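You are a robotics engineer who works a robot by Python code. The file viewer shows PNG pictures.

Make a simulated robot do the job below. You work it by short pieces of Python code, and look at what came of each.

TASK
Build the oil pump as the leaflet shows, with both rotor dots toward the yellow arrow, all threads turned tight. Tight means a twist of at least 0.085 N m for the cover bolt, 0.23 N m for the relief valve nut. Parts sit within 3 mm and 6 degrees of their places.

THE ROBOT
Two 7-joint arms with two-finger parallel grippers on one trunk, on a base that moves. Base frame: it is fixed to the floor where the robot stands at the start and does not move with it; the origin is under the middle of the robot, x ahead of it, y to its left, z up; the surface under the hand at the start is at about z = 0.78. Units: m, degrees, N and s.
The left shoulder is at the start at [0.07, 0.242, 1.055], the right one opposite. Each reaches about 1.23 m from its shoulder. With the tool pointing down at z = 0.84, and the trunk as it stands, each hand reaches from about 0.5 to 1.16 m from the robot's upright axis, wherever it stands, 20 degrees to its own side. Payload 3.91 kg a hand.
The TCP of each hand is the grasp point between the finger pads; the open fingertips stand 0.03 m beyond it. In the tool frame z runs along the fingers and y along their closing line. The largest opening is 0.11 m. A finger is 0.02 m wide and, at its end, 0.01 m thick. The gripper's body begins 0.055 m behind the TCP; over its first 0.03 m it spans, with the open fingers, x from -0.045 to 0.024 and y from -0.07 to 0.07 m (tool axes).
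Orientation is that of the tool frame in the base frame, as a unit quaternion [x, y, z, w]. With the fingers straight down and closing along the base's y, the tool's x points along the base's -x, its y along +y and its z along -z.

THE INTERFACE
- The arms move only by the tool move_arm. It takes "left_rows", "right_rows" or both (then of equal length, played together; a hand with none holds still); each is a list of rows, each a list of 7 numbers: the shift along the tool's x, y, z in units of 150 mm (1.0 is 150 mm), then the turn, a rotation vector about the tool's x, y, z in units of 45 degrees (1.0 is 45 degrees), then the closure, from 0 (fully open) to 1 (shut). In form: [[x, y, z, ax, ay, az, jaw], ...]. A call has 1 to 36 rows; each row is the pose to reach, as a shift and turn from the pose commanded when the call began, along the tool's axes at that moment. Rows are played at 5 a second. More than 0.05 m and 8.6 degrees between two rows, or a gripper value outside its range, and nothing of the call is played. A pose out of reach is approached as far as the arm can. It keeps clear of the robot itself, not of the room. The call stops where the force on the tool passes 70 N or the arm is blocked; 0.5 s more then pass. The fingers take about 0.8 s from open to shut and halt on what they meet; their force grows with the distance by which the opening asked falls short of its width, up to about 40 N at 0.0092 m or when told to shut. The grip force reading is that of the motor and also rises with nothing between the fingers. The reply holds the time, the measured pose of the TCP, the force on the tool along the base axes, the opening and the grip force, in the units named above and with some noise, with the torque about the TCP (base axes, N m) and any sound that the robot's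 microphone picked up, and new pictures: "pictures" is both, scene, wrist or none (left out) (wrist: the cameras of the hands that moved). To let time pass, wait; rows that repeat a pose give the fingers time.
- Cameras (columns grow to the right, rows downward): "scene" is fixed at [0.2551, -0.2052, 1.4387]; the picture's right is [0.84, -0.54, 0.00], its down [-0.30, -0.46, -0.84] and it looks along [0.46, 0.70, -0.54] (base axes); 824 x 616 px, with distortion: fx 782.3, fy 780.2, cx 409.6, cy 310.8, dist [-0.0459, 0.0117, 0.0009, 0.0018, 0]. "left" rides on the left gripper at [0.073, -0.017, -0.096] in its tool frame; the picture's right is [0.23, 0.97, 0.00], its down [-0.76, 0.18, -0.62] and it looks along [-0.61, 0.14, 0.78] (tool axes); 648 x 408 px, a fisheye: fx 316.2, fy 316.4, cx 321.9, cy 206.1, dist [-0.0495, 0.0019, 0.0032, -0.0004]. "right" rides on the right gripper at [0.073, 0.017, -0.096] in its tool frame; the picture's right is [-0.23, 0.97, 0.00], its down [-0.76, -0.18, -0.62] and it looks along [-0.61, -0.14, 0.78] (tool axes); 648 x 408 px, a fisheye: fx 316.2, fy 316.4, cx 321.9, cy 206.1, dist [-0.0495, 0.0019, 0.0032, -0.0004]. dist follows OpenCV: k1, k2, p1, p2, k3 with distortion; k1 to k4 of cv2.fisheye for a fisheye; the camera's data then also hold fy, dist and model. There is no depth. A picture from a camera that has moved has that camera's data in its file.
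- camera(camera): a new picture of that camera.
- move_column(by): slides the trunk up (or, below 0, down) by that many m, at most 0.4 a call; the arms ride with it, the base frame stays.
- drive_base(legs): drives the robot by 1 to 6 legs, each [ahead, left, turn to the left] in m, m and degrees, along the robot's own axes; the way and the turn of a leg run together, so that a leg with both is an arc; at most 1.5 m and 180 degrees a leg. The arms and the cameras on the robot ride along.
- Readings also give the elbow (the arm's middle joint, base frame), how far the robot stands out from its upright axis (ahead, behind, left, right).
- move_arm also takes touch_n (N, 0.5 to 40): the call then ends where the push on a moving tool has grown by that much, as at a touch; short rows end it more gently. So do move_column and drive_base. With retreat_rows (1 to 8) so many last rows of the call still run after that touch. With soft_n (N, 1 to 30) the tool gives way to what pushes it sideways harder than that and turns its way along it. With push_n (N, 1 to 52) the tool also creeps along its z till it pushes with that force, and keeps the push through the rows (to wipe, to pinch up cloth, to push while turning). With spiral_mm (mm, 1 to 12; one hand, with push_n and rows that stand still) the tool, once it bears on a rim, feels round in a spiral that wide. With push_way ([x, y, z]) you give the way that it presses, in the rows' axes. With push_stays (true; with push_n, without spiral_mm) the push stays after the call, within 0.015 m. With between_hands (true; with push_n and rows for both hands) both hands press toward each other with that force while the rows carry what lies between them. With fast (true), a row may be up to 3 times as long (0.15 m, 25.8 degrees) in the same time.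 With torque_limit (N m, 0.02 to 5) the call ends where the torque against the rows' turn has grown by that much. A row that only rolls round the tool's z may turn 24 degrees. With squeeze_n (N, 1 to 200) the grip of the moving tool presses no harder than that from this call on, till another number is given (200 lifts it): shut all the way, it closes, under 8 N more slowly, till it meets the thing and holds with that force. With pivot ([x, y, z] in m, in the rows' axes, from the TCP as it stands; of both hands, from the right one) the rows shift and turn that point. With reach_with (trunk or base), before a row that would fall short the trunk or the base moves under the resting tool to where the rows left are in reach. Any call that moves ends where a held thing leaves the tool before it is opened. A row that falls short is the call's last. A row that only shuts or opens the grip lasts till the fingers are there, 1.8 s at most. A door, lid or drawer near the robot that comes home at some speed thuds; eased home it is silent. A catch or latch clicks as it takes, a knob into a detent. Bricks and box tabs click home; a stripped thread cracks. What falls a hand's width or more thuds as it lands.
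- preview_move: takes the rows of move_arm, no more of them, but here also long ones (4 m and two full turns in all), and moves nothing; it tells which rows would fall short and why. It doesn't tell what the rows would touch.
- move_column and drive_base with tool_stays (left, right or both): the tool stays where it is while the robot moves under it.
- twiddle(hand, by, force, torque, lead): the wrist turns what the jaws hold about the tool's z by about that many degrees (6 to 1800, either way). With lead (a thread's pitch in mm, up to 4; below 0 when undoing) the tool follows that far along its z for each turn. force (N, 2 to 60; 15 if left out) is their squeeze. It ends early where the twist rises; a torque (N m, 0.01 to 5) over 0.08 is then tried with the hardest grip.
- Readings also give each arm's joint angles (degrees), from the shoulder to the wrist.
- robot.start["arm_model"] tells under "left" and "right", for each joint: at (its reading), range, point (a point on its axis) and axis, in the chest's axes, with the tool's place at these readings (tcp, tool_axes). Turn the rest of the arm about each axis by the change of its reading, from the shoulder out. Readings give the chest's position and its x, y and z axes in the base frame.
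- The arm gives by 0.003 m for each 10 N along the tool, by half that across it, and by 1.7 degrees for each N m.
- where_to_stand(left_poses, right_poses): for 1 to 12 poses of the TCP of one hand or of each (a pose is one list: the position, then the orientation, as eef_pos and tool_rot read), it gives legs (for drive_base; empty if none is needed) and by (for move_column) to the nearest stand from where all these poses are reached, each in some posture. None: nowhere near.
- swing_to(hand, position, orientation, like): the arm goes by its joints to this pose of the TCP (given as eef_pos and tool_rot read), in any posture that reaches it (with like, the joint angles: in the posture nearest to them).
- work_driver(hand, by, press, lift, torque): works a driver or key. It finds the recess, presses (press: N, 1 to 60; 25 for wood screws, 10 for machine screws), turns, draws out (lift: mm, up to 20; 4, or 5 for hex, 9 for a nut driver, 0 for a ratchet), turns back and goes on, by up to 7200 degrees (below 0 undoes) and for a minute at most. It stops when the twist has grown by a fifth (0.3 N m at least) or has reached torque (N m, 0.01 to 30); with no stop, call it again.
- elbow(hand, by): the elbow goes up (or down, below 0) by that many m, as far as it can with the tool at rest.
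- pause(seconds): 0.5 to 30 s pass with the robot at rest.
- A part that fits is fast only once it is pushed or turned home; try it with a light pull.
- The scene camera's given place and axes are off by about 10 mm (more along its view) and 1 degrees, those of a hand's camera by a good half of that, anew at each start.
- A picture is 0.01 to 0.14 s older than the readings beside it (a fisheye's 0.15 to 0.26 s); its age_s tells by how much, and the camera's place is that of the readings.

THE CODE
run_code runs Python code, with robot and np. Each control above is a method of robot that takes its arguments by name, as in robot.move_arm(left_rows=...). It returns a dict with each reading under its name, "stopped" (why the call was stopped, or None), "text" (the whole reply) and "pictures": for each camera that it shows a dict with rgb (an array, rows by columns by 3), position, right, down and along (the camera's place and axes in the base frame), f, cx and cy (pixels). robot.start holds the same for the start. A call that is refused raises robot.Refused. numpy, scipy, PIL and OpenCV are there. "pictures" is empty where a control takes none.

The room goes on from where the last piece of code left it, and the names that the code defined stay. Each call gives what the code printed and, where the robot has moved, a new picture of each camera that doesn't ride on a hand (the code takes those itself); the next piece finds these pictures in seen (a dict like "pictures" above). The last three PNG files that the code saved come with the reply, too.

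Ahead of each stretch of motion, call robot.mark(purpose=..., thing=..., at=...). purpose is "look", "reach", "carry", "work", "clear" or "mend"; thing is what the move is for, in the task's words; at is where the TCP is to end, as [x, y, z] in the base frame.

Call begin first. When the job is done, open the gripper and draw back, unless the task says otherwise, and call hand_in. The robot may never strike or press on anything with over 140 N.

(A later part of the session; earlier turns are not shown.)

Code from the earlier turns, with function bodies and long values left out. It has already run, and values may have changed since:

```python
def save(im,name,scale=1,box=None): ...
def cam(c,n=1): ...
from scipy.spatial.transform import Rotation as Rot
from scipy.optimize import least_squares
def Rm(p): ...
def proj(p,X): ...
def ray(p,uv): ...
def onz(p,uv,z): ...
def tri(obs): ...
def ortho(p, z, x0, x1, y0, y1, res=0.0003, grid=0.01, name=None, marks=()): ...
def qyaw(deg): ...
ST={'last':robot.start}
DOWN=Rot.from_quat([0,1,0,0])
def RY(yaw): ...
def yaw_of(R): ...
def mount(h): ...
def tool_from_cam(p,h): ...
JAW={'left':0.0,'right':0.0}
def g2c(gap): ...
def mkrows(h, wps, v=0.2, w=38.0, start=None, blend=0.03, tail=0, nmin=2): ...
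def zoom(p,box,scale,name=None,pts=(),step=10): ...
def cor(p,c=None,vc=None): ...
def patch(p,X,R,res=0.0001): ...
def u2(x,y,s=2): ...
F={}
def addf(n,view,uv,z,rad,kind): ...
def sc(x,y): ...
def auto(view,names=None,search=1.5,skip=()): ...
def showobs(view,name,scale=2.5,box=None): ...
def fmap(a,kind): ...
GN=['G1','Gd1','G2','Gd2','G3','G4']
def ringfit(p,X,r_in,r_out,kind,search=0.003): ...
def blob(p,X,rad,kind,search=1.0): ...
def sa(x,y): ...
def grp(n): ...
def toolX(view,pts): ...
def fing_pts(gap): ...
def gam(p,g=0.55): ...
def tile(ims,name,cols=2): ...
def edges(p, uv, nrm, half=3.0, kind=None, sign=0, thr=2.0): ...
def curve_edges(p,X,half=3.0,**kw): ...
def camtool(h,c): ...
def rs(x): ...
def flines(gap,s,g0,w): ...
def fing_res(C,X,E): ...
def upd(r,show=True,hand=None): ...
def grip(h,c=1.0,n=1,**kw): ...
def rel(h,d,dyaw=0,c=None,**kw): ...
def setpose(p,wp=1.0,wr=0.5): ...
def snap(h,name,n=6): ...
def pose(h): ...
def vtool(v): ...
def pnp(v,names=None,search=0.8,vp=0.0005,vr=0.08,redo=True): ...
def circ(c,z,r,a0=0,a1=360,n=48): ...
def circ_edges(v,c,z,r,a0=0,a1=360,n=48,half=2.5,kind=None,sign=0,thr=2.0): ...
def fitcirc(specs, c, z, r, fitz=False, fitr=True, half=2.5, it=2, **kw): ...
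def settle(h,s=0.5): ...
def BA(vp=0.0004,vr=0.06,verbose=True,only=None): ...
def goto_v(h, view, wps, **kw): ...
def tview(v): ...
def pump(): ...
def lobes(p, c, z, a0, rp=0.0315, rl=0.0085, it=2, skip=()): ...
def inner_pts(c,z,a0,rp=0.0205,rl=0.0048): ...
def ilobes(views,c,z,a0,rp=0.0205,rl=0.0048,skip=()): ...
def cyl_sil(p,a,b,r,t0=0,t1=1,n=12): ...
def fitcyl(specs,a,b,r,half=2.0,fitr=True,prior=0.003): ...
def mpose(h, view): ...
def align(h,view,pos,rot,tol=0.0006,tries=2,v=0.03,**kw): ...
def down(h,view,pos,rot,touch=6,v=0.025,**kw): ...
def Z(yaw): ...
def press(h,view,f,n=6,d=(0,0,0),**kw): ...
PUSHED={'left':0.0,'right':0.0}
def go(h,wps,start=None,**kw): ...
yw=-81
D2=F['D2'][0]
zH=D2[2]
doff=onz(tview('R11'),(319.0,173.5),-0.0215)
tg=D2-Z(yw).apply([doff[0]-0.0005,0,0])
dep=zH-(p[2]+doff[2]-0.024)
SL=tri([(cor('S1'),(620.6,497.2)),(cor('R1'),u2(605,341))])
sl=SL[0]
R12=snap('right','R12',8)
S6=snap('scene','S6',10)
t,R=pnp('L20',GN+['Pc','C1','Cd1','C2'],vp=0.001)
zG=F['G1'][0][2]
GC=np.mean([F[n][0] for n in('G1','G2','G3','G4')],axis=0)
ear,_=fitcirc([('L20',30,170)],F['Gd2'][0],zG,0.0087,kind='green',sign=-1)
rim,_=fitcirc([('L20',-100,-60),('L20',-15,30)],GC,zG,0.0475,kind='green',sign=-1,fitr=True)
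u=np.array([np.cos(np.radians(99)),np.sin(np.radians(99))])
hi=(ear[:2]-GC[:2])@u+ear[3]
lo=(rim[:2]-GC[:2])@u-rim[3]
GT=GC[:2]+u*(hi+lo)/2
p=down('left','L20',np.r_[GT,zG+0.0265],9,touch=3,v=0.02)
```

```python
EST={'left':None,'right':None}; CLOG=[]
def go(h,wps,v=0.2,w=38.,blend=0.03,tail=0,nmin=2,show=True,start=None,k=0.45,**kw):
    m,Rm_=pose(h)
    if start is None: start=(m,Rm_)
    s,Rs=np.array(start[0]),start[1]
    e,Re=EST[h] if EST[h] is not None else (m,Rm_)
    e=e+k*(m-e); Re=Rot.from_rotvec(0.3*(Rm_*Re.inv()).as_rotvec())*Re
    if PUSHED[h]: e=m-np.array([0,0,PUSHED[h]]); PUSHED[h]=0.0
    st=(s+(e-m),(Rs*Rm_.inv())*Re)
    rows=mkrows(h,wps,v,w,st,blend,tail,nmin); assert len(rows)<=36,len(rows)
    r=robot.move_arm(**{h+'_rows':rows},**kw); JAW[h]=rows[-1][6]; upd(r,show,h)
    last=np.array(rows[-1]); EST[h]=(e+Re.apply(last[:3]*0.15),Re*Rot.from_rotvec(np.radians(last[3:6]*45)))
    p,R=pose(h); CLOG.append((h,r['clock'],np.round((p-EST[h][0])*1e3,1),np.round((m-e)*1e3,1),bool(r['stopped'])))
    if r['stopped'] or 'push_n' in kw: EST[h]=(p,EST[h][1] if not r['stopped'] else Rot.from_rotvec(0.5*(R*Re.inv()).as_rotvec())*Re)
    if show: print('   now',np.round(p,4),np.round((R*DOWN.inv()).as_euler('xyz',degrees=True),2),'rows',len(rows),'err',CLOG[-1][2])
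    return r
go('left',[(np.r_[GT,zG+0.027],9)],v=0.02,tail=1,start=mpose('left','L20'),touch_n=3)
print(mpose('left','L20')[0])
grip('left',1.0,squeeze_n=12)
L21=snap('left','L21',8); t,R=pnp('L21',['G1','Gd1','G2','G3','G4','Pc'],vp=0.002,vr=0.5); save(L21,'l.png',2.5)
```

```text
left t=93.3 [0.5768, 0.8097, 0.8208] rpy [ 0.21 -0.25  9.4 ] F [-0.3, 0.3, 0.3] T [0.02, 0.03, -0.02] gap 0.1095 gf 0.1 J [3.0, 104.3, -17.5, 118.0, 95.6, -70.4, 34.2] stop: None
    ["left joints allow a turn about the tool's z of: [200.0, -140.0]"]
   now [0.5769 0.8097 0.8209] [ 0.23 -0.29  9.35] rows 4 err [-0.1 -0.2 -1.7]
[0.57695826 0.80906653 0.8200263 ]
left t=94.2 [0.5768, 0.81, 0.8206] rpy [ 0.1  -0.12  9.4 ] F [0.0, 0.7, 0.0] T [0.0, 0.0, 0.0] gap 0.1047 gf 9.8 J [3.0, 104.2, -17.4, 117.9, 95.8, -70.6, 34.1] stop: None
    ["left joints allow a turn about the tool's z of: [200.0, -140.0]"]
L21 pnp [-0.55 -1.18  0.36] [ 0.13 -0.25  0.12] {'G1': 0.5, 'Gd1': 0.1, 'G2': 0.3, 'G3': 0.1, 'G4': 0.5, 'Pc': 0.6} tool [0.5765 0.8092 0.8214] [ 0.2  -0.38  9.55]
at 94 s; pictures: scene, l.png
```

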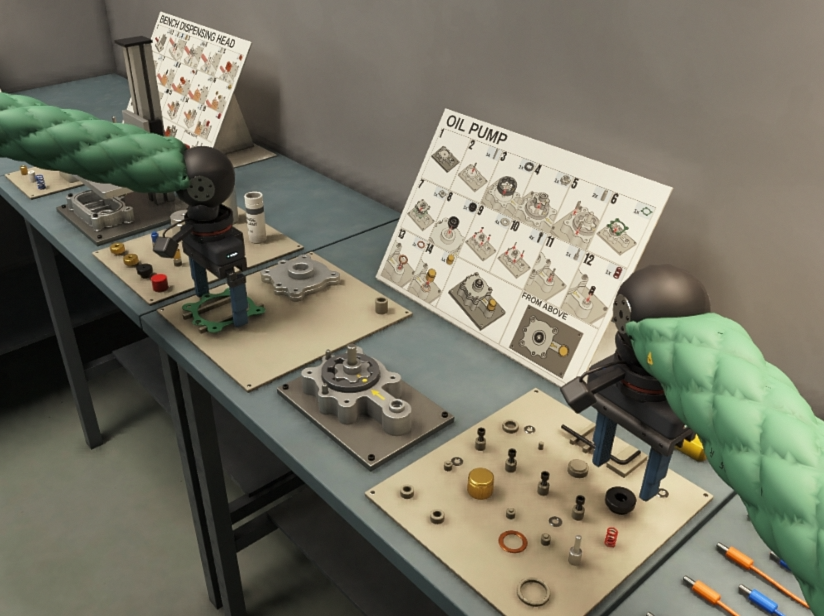

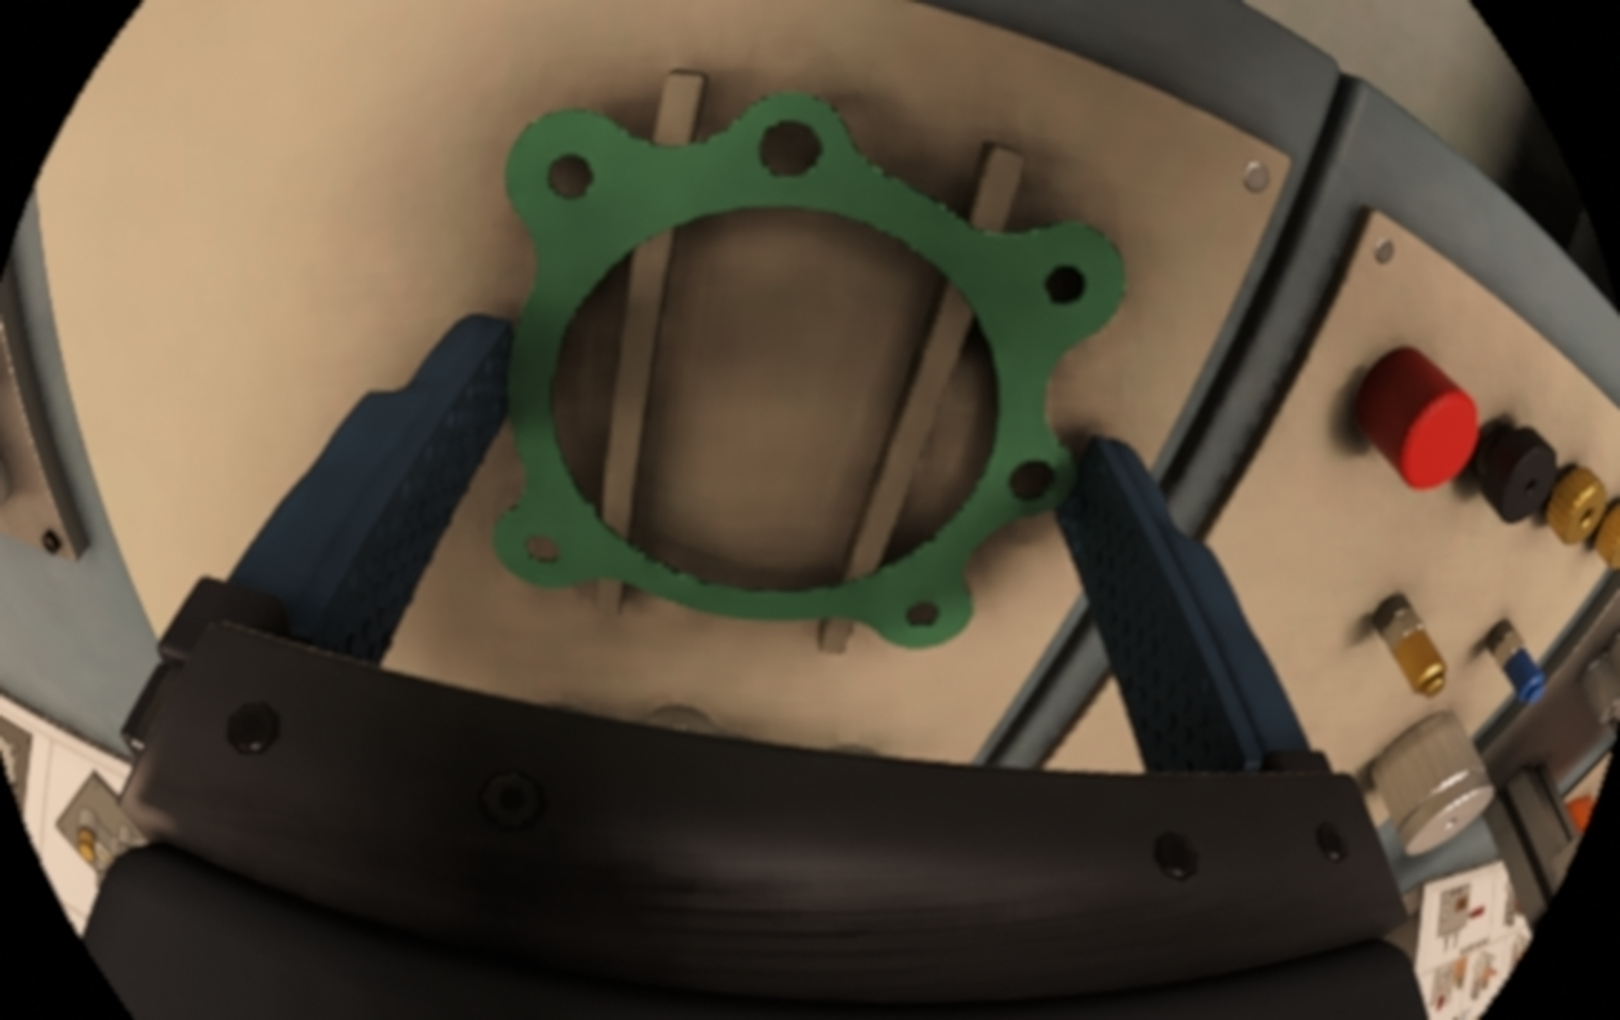

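```python
PC,PY=pump()
HN=['H1','D1','H2','D2','H3','H4']
GC=np.mean([F[n][0] for n in('G1','G2','G3','G4')],axis=0)
PAT={g:np.r_[((F[h][0]-PC)+(F[g][0]-GC))[:2]/2,0] for g,h in zip(GN,HN)}   # hole pattern, as it lies on the housing
def fitpart(p,names,x0,rad,kind,zprior=0.001,tprior=1.0,search=0.6):
    # x: centre xyz, rotation vector (deg) of the pattern, in the frame of the view p
    x=np.array(x0,float)
    def pts(y): return y[:3]+Rot.from_rotvec(np.radians(y[3:])).apply([PAT[n] for n in names])
    for k in range(2):
        U=[blob(p,X,rad*(1.25 if 'd' in n else 1),kind,search) for X,n in zip(pts(x),names)]; ok=[u is not None for u in U]; U=np.array([u for u in U if u is not None])
        def res(y): return np.r_[((proj(p,pts(y)[ok])-U)/0.25).ravel(),(y[2]-x0[2])/zprior,(y[3:5]-np.array(x0[3:5]))/tprior]
        x=least_squares(res,x,loss='soft_l1',x_scale=[1e-3]*3+[1]*3).x
    print('part',np.round(x[:3],4),np.round(x[3:],2),'res',np.round(np.linalg.norm(proj(p,pts(x)[ok])-U,axis=1),1),[n for n,o in zip(names,ok) if not o])
    return x
xg=fitpart(tview('L21'),GN,[0,-0.005,-0.026,0,0,-9.4],0.0034,'nogreen',0.002,2)
def place_pose(x,c,z):
    # tool pose that puts the held pattern at centre c, top at z, aligned with the housing
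    Rp=Rot.from_rotvec(np.radians(x[3:])).inv(); return np.r_[c[:2],z]-Rp.apply(x[:3]),Rp*DOWN
tg,Rg=place_pose(xg,PC,0.838); print(tg,(Rg*DOWN.inv()).as_euler('xyz',degrees=True)); yw=yaw_of(Rg)
robot.mark(purpose='carry',thing='gasket',at=[tg[0],tg[1],0.8495])
p,R=pose('left')
go('left',[(p+[0,0,0.05],R),([0.60,0.70,0.912],yw),(np.r_[tg[:2],0.915],yw),(tg,yw)],v=0.14,blend=0.012)
settle('left',0.8)
L22=snap('left','L22',8); t,R=pnp('L22',['Pa','Pb','Pd','W1','C1','Cd1'],vp=0.001)
xg=fitpart(tview('L22'),['G1','Gd1','G2','G3','G4','Gd2'],xg,0.0034,'nogreen',0.002,2)
showobs('L22','l.png')
```

```text
part [ 0.0005 -0.0051 -0.0267] [-0.11  0.29 -9.36] res [0.1 0.1 0.2 2.4 0.3 0. ] []
[0.64666248 0.52683319 0.86471066] [ 0.08873235 -0.29455925  9.35717031]
left t=97.7 [0.6469, 0.5271, 0.8637] rpy [ 0.1  -0.12  9.29] F [-0.7, 0.6, -0.4] T [0.0, 0.0, 0.0] gap 0.1047 gf 10.2 J [-37.9, 131.6, 24.9, 124.4, 107.3, -56.4, 61.6] stop: None
    ["left joints allow a turn about the tool's z of: [230.0, -120.0]"]
   now [0.6469 0.527  0.8637] [ 0.12 -0.11  9.38] rows 16 err [ 0.3  0.2 -1. ]
settled left [0.647  0.5274 0.864 ] [ 0.1  -0.13  9.37] F [0.3, -0.2, -0.4] T [0.03, -0.01, -0.05] gap 0.1047 10.3
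L22 pnp [ 0.2  -0.47 -0.44] [-0.02 -0.   -0.01] {'Pb': 0.1, 'W1': 0.0, 'C1': 0.1, 'Cd1': 0.1} tool [0.6472 0.5269 0.8635] [ 0.08 -0.13  9.36]
part [ 0.0004 -0.005  -0.0268] [-0.27  0.07 -9.52] res [0.3 0.5 0.4 0.2 0.1 0.3] []
at 99 s; pictures: scene, l.png
```

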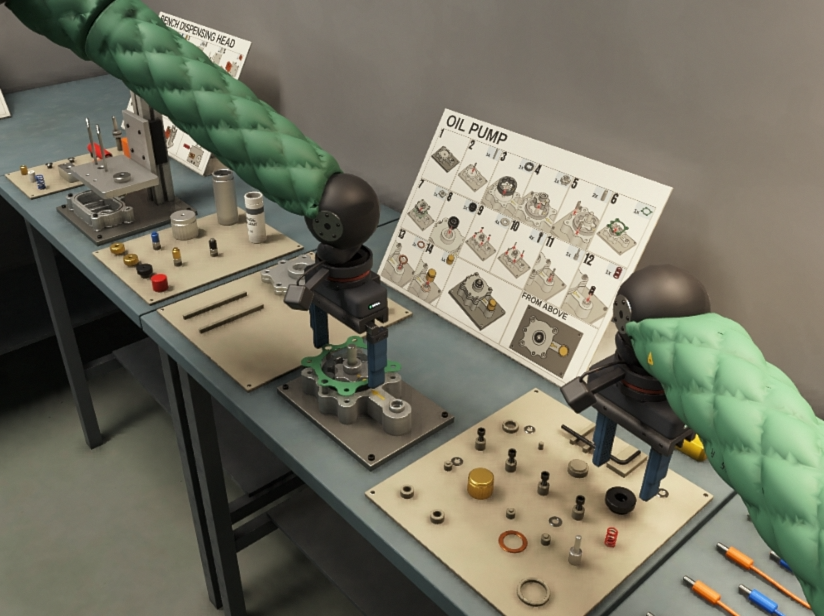

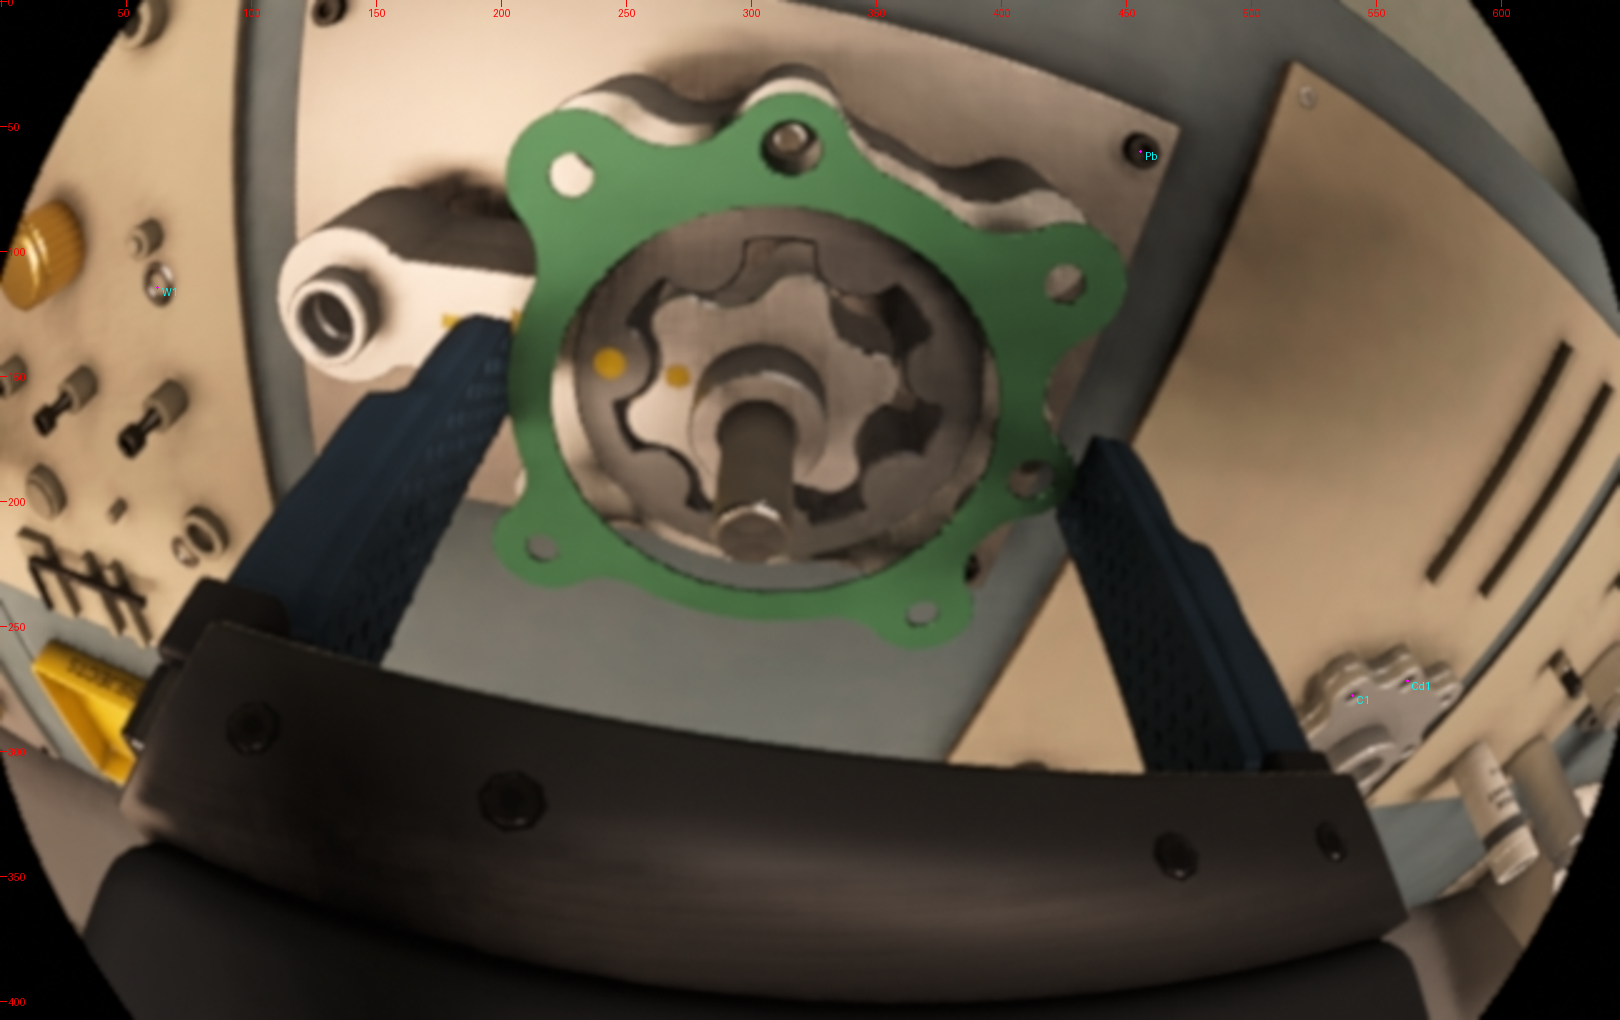

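```python
tg,Rg=place_pose(xg,PC,0.820); yw=yaw_of(Rg); print(tg,yw)
robot.mark(purpose='work',thing='gasket',at=[tg[0],tg[1],0.8495])
p=down('left','L22',tg,yw,touch=3,v=0.02); print('tips z',p[2]-0.03,'housing',PC[2])
L23=snap('left','L23',6); S7=snap('scene','S7',6)
xg2=fitpart(tview('L23'),['G1','Gd1','G2','G3','G4'],xg,0.0034,'nogreen',0.002,2)
tile([zoom(gam(L23,0.8),(180,20,480,280),3),zoom(gam(S7,0.8),(290,335,420,430),7)],'a.png')
```

```text
[0.64687717 0.52673885 0.84685256] 9.51495898948035
down to [0.6463 0.5277 0.8527] [-0.   -0.06  9.42] F [-0.1, -1.9, -0.2] T [-0.08, -0.04, 0.02] gap 0.1047 | stopped in row 5 (left hand): the force on the tool changed by as much as w []
tips z 0.8226874763905505 housing 0.8190816702397107
part [ 0.0005 -0.0051 -0.0269] [-0.34  0.44 -9.43] res [0.1 2.2 0.2 0.  0. ] []
at 100 s; pictures: scene, a.png
```

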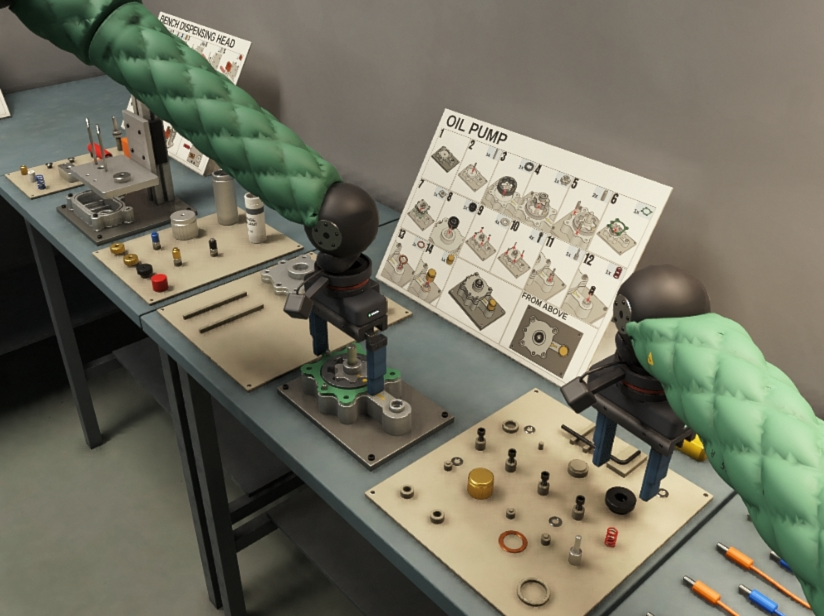

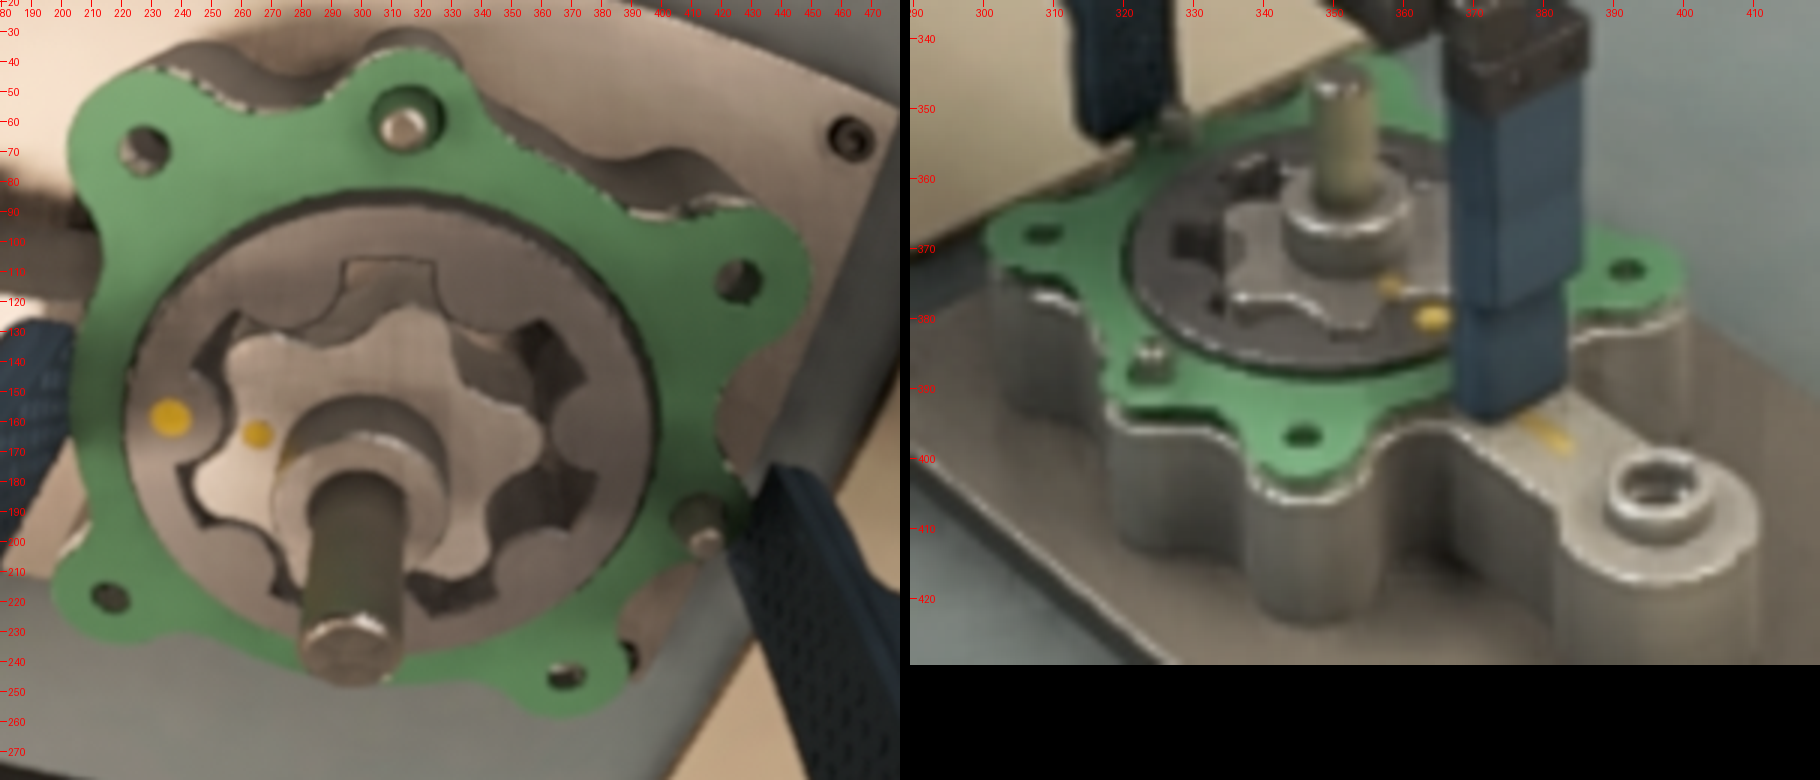

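```python
p=down('left','L22',tg+[0,0.0001,0],yw,touch=4,v=0.015); print('tips z',p[2]-0.03,'housing',PC[2])
if p[2]-0.03-PC[2]<0.0015:
    robot.mark(purpose='clear',thing='gasket',at=[0.6468,0.527,0.9])
    grip('left',0.0)
    settle('left')
    L24=snap('left','L24',6); S8=snap('scene','S8',6)
    tile([zoom(gam(L24,0.8),(180,20,480,280),3),zoom(gam(S8,0.8),(290,335,420,430),7)],'a.png')
```

```text
down to [0.6478 0.5258 0.8491] [ 0.06 -0.09  9.36] F [-0.8, -0.3, -0.1] T [-0.04, 0.01, -0.03] gap 0.1047 | stopped in row 4 (left hand): the force on the tool changed by as much as w []
tips z 0.8190705075537051 housing 0.8190816702397107
left t=102.0 [0.6463, 0.5261, 0.8495] rpy [0.   0.   9.29] F [-1.0, 0.8, 1.0] T [-0.05, 0.01, -0.02] gap 0.1097 gf 0.1 J [-39.2, 131.9, 24.6, 124.4, 106.3, -55.1, 62.2] stop: None
    ["left joints allow a turn about the tool's z of: [230.0, -120.0]"]
settled left [0.6464 0.5261 0.8495] [-0.06  0.01  9.47] F [0.5, 1.0, 0.6] T [-0.12, 0.01, -0.03] gap 0.1097 0.0
at 102 s; pictures: scene, a.png
```

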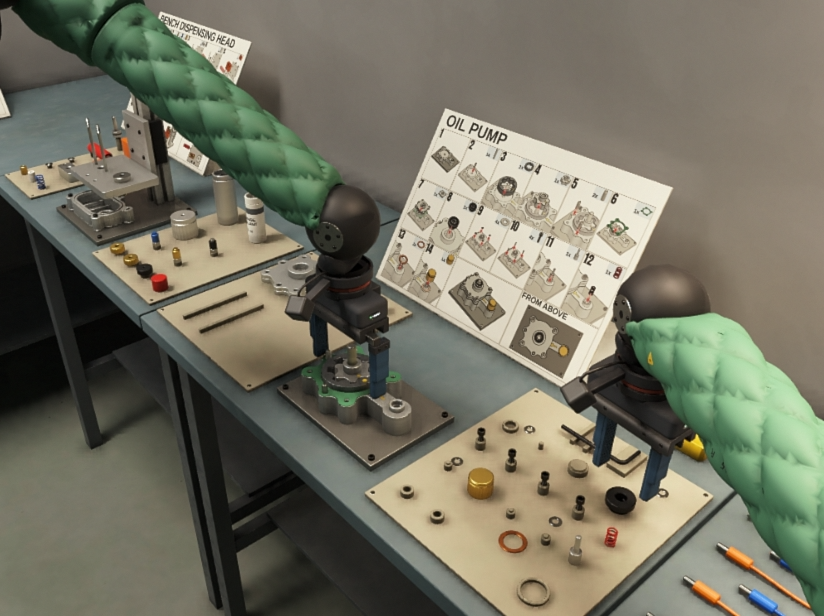

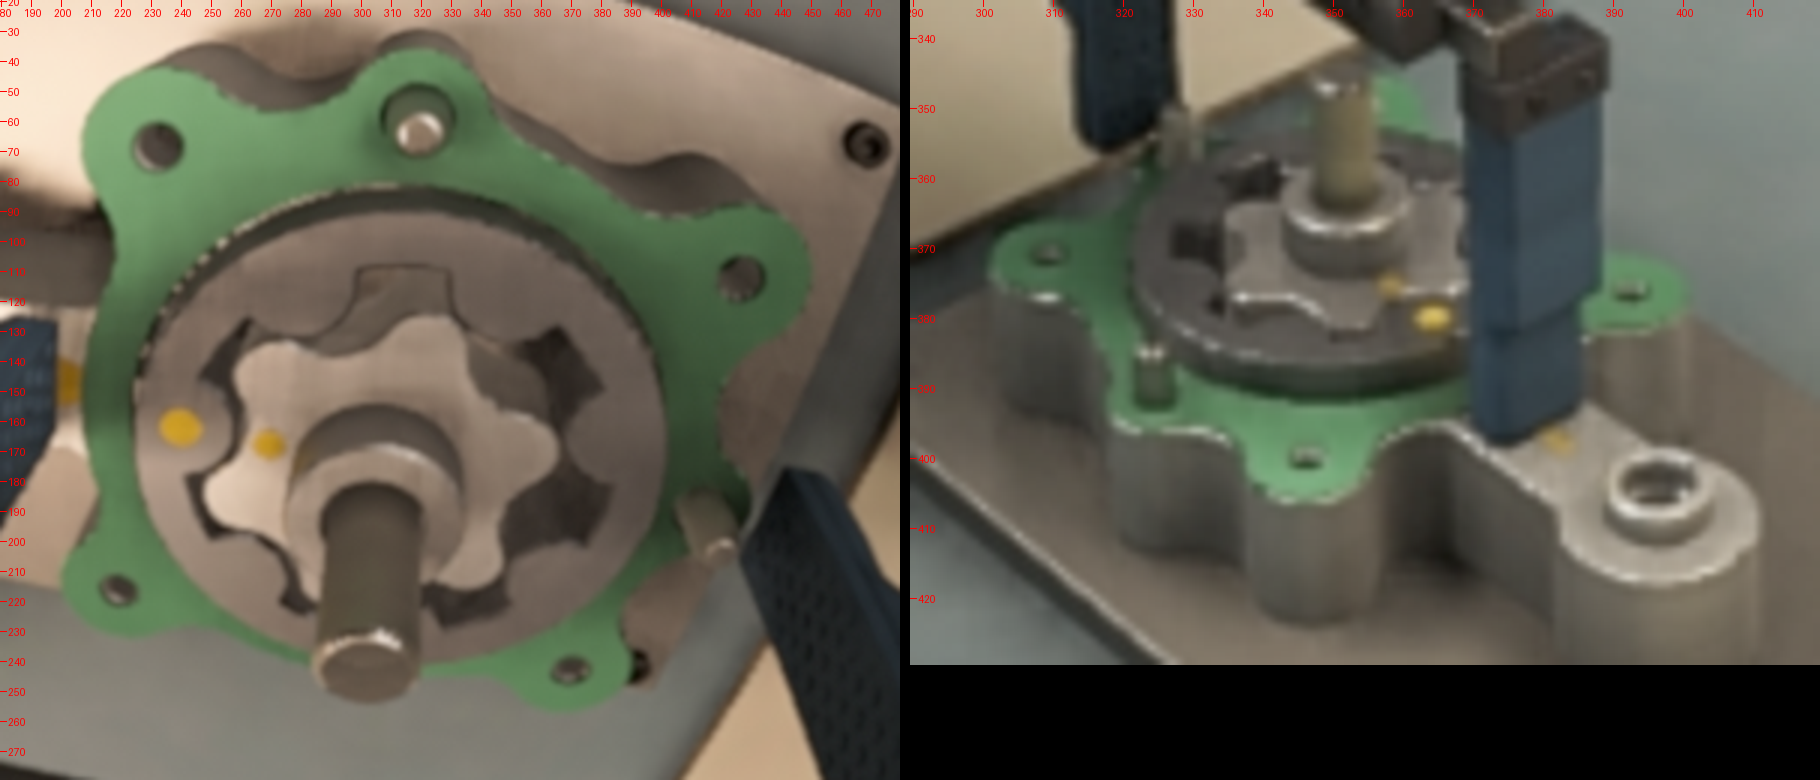

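```python
xg3=fitpart(cor('L24'),['G1','G2','G3','G4'],np.r_[PC[:2],0.8205,0,0,0],0.0034,'nogreen',0.003,1) if pnp('L24',['Pb','W1','C1','Cd1']) else None
CN=['C1','Cd1','C2','Cd2','C3','C4']; CC=np.mean([F[n][0] for n in('C1','C2','C3','C4')],axis=0); print(CC)
bc=CC[:2]+0.0033*np.array([np.cos(np.radians(-80)),np.sin(np.radians(-80))])
robot.mark(purpose='reach',thing='cover',at=[bc[0],bc[1],0.833])
p,R=pose('left')
go('left',[(p+[0,0,0.065],R,0.0),(np.r_[bc+[-0.01,-0.04],0.905],10,g2c(0.06)),(np.r_[bc,0.862],10,g2c(0.056))],v=0.18,blend=0.02)
settle('left',0.8)
L25=snap('left','L25',8); t,R=pnp('L25',CN,vp=0.001); showobs('L25','l.png')
for z in(0.811,0.813):
    bo,_=fitcirc([('L25',-70,70),('L3',0,180),('L15',0,140)],bc,z,0.0185,fitz=True,half=3)
bi,_=fitcirc([('L25',110,250),('L3',180,360),('L15',180,320)],bc,bo[2],0.012,fitz=True,half=3)
```

```text
L24 pnp [ 0.55 -0.42 -0.05] [-0.   -0.04 -0.12] {'Pb': 0.1, 'W1': 0.1, 'C1': 0.1, 'Cd1': 0.1} tool [0.6471 0.5255 0.8495] [-0.06 -0.03  9.36]
part [0.6482 0.5216 0.8207] [-0.03  0.08 -0.21] res [0.1 0.  0.  0.1] []
[0.72366811 0.83279189 0.80102241]
left t=105.5 [0.7231, 0.8301, 0.8622] rpy [ 0.47  0.07 10.33] F [-0.4, 0.6, 0.0] T [-0.01, 0.0, 0.0] gap 0.0741 gf 0.1 J [-33.5, 115.2, 16.4, 99.1, 108.2, -68.1, 26.9] stop: None
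    ["left joints allow a turn about the tool's z of: [200.0, -170.0]"]
   now [0.7233 0.8303 0.862 ] [ 0.35  0.11 10.34] rows 13 err [-0.9  0.8  0. ]
settled left [0.7228 0.8306 0.8619] [ 0.11  0.39 10.29] F [0.3, -0.1, 0.1] T [0.0, -0.01, 0.0] gap 0.0591 0.0
L25 pnp [ 0.54  0.68 -0.7 ] [ 0.01  0.02 -0.05] {'C1': 0.3, 'Cd1': 0.6, 'C2': 0.2, 'Cd2': 0.3, 'C3': 0.5, 'C4': 3.0} tool [0.7233 0.8313 0.8612] [ 0.12  0.41 10.24]
circle [0.72417 0.82766 0.81145 0.01694] n 34 mad mm 0.202
circle [0.72105 0.82772 0.81484 0.01785] n 25 mad mm 0.295
circle [0.72431 0.82944 0.81486 0.01338] n 76 mad mm 0.182
at 107 s; pictures: scene, l.png
```

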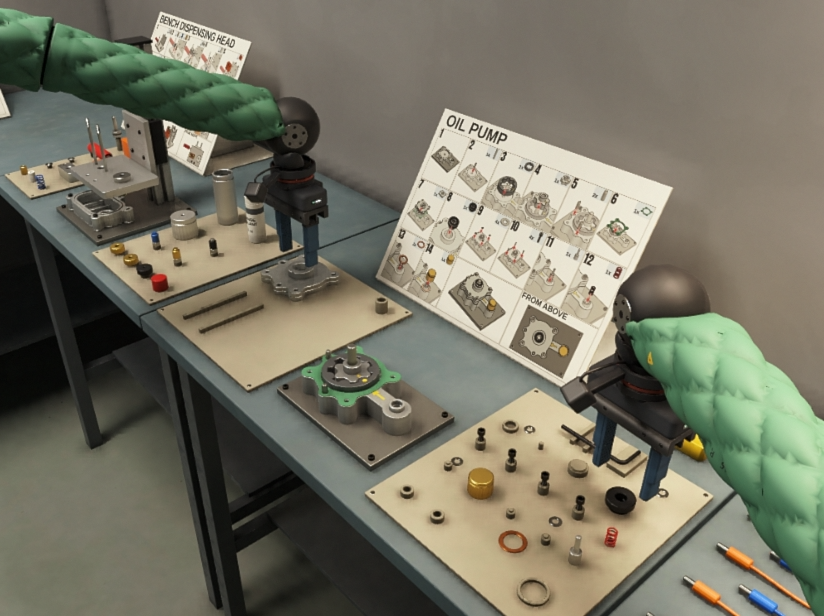

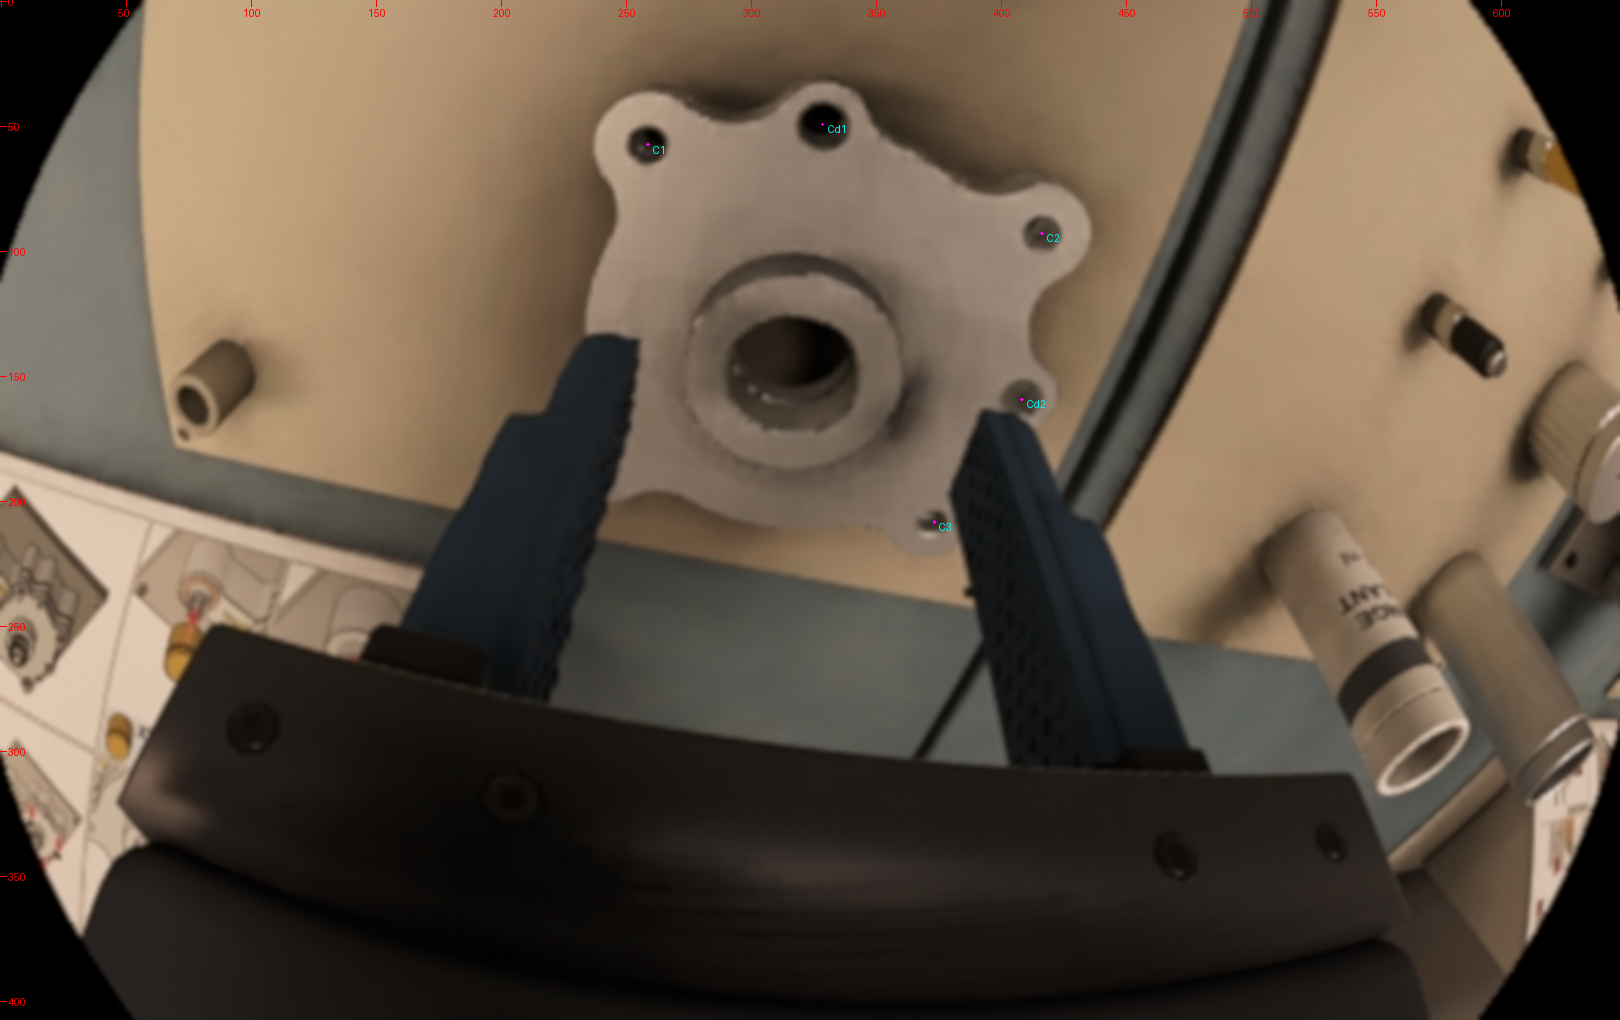

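```python
go('left',[([0.7243,0.8295,0.8335],10,g2c(0.054))],v=0.06,tail=1,start=mpose('left','L25'),squeeze_n=200)
p,_=mpose('left','L25'); print(p)
assert np.linalg.norm(p-[0.7243,0.8295,0.8335])<0.002
grip('left',1.0,squeeze_n=200)
L26=snap('left','L26',8)
xc=fitpart(tview('L26'),['G1','Gd1','G2'],[0,0.0033,0.801-p[2],0,0,-9],0.0034,'dark',0.0005,0.3)
save(L26,'l.png',2.5)
```

```text
left t=108.4 [0.723, 0.8279, 0.8351] rpy [ 0.11 -0.01 10.44] F [-0.3, 1.1, 0.7] T [0.02, 0.02, 0.03] gap 0.0537 gf 0.0 J [-36.0, 115.2, 16.5, 99.2, 107.6, -65.6, 27.6] stop: None
    ["left joints allow a turn about the tool's z of: [200.0, -170.0]"]
   now [0.723  0.8281 0.8351] [ 0.13  0.03 10.4 ] rows 5 err [-0.7 -0.8  0.9]
[0.72358244 0.82872052 0.834383  ]
left t=109.5 [0.7232, 0.8279, 0.8348] rpy [ 0.13  0.22 10.44] F [-0.6, -0.5, 0.8] T [0.17, 0.06, -0.02] gap 0.0435 gf 40.1 J [-36.2, 115.3, 16.6, 99.1, 107.7, -65.7, 27.5] stop: None
    ["left joints allow a turn about the tool's z of: [200.0, -170.0]"]
part [ 0.001   0.0032 -0.0336] [ 0.04 -0.06 -8.95] res [0.1 0.1 0. ] []
at 110 s; pictures: scene, l.png
```

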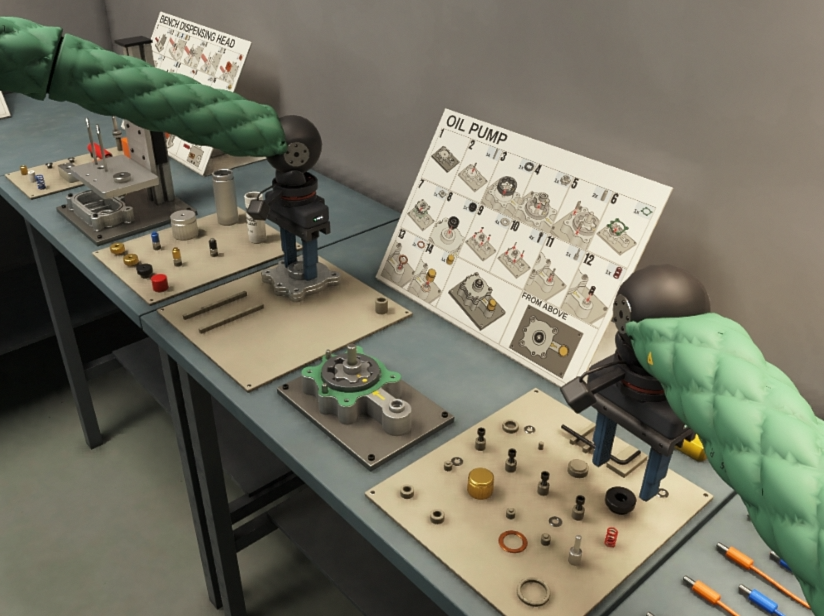

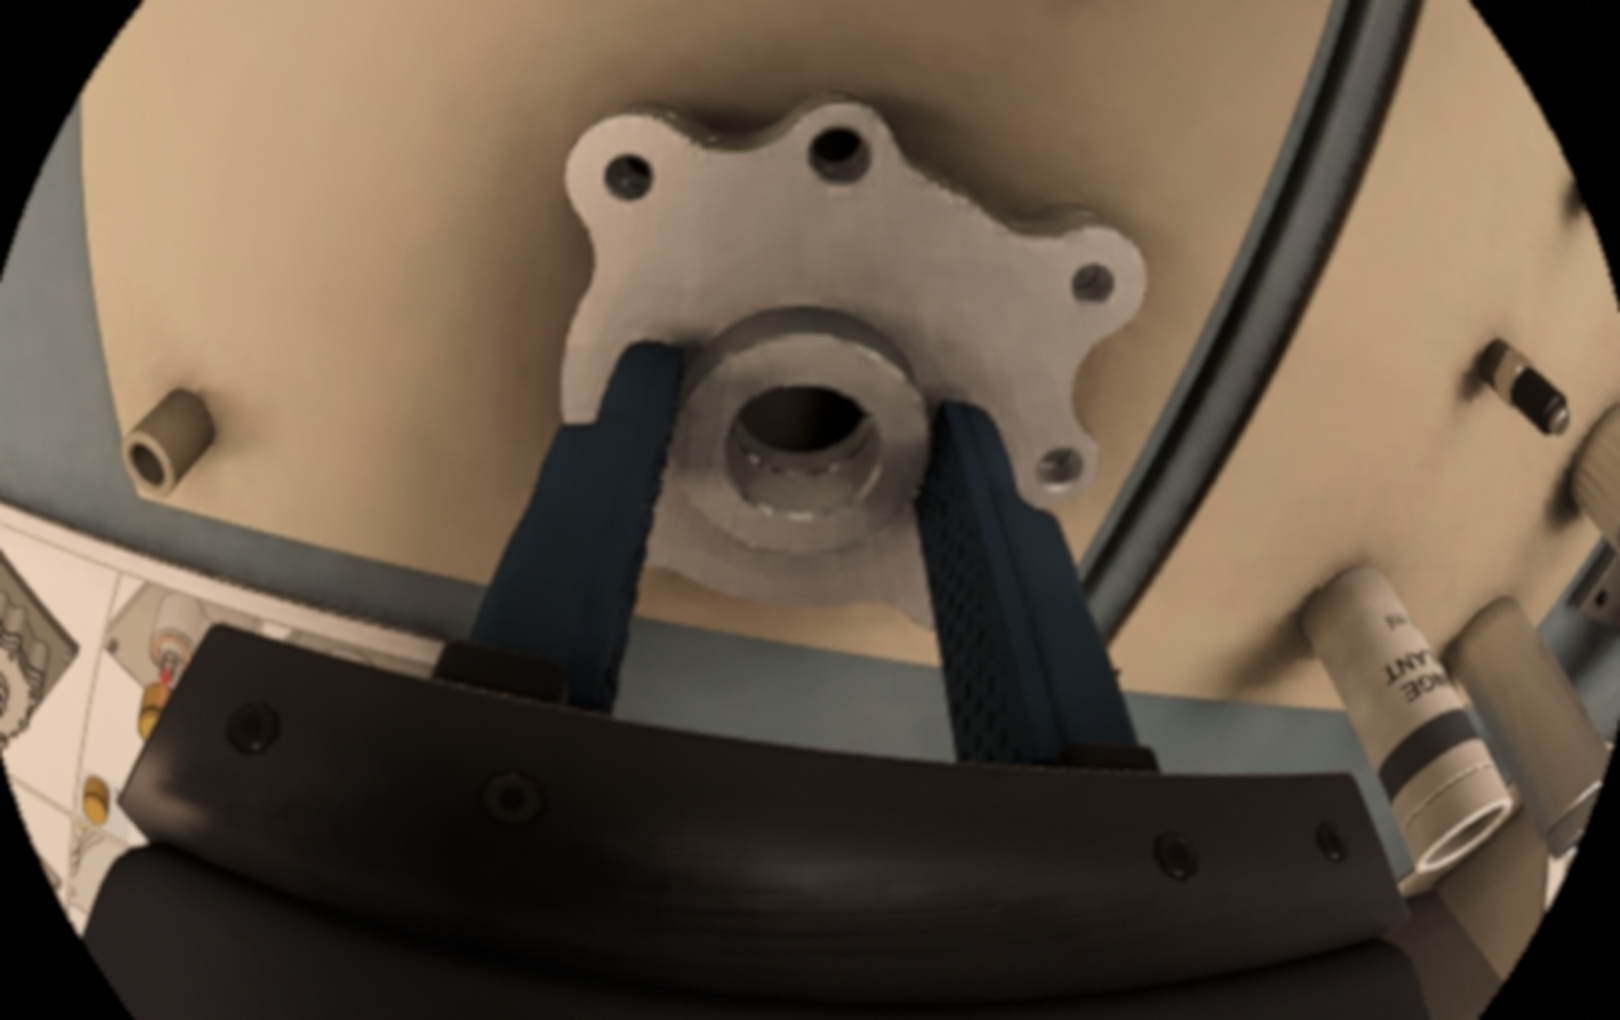

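```python
tg,Rg=place_pose(xc,PC,0.8375+0.0147); yw=yaw_of(Rg); print(tg,yw)
robot.mark(purpose='carry',thing='cover',at=[tg[0],tg[1],0.8685])
p,R=pose('left')
go('left',[(p+[0,0,0.06],R),([0.69,0.70,0.932],yw),(np.r_[tg[:2],0.935],yw),(tg,yw)],v=0.14,blend=0.012)
settle('left',0.8)
L27=snap('left','L27',8); t,R=pnp('L27',['Pa','Pb','W1','W2','W3','cu'],vp=0.0007)
xc2=fitpart(tview('L27'),['G1','Gd1','G2'],xc,0.0034,'dark',0.0005,0.5)
showobs('L27','l.png')
```

```text
[0.64762711 0.51867758 0.88583234] 8.94552311714795
left t=113.5 [0.6458, 0.5202, 0.8845] rpy [0.02 0.23 9.29] F [-0.3, -0.6, -3.2] T [-0.02, 0.01, 0.0] gap 0.0435 gf 40.1 J [-35.9, 132.4, 25.1, 124.5, 109.8, -57.3, 60.7] stop: None
    ["left joints allow a turn about the tool's z of: [230.0, -120.0]"]
   now [0.6459 0.5202 0.8844] [0.02 0.15 9.24] rows 18 err [-1.7  1.5 -1.4]
settled left [0.6459 0.5197 0.8847] [0.03 0.16 9.25] F [-0.7, -0.5, -2.7] T [0.0, -0.04, 0.0] gap 0.0435 40.5
L27 pnp [ 0.65  0.01 -0.12] [ 0.01 -0.   -0.  ] {'Pb': 0.1, 'W1': 0.2, 'W2': 0.3} tool [0.6465 0.5197 0.8846] [0.03 0.15 9.25]
part [ 0.0011  0.0032 -0.0335] [-0.13 -0.01 -9.16] res [0.1 0.1 0. ] []
at 114 s; pictures: scene, l.png
```

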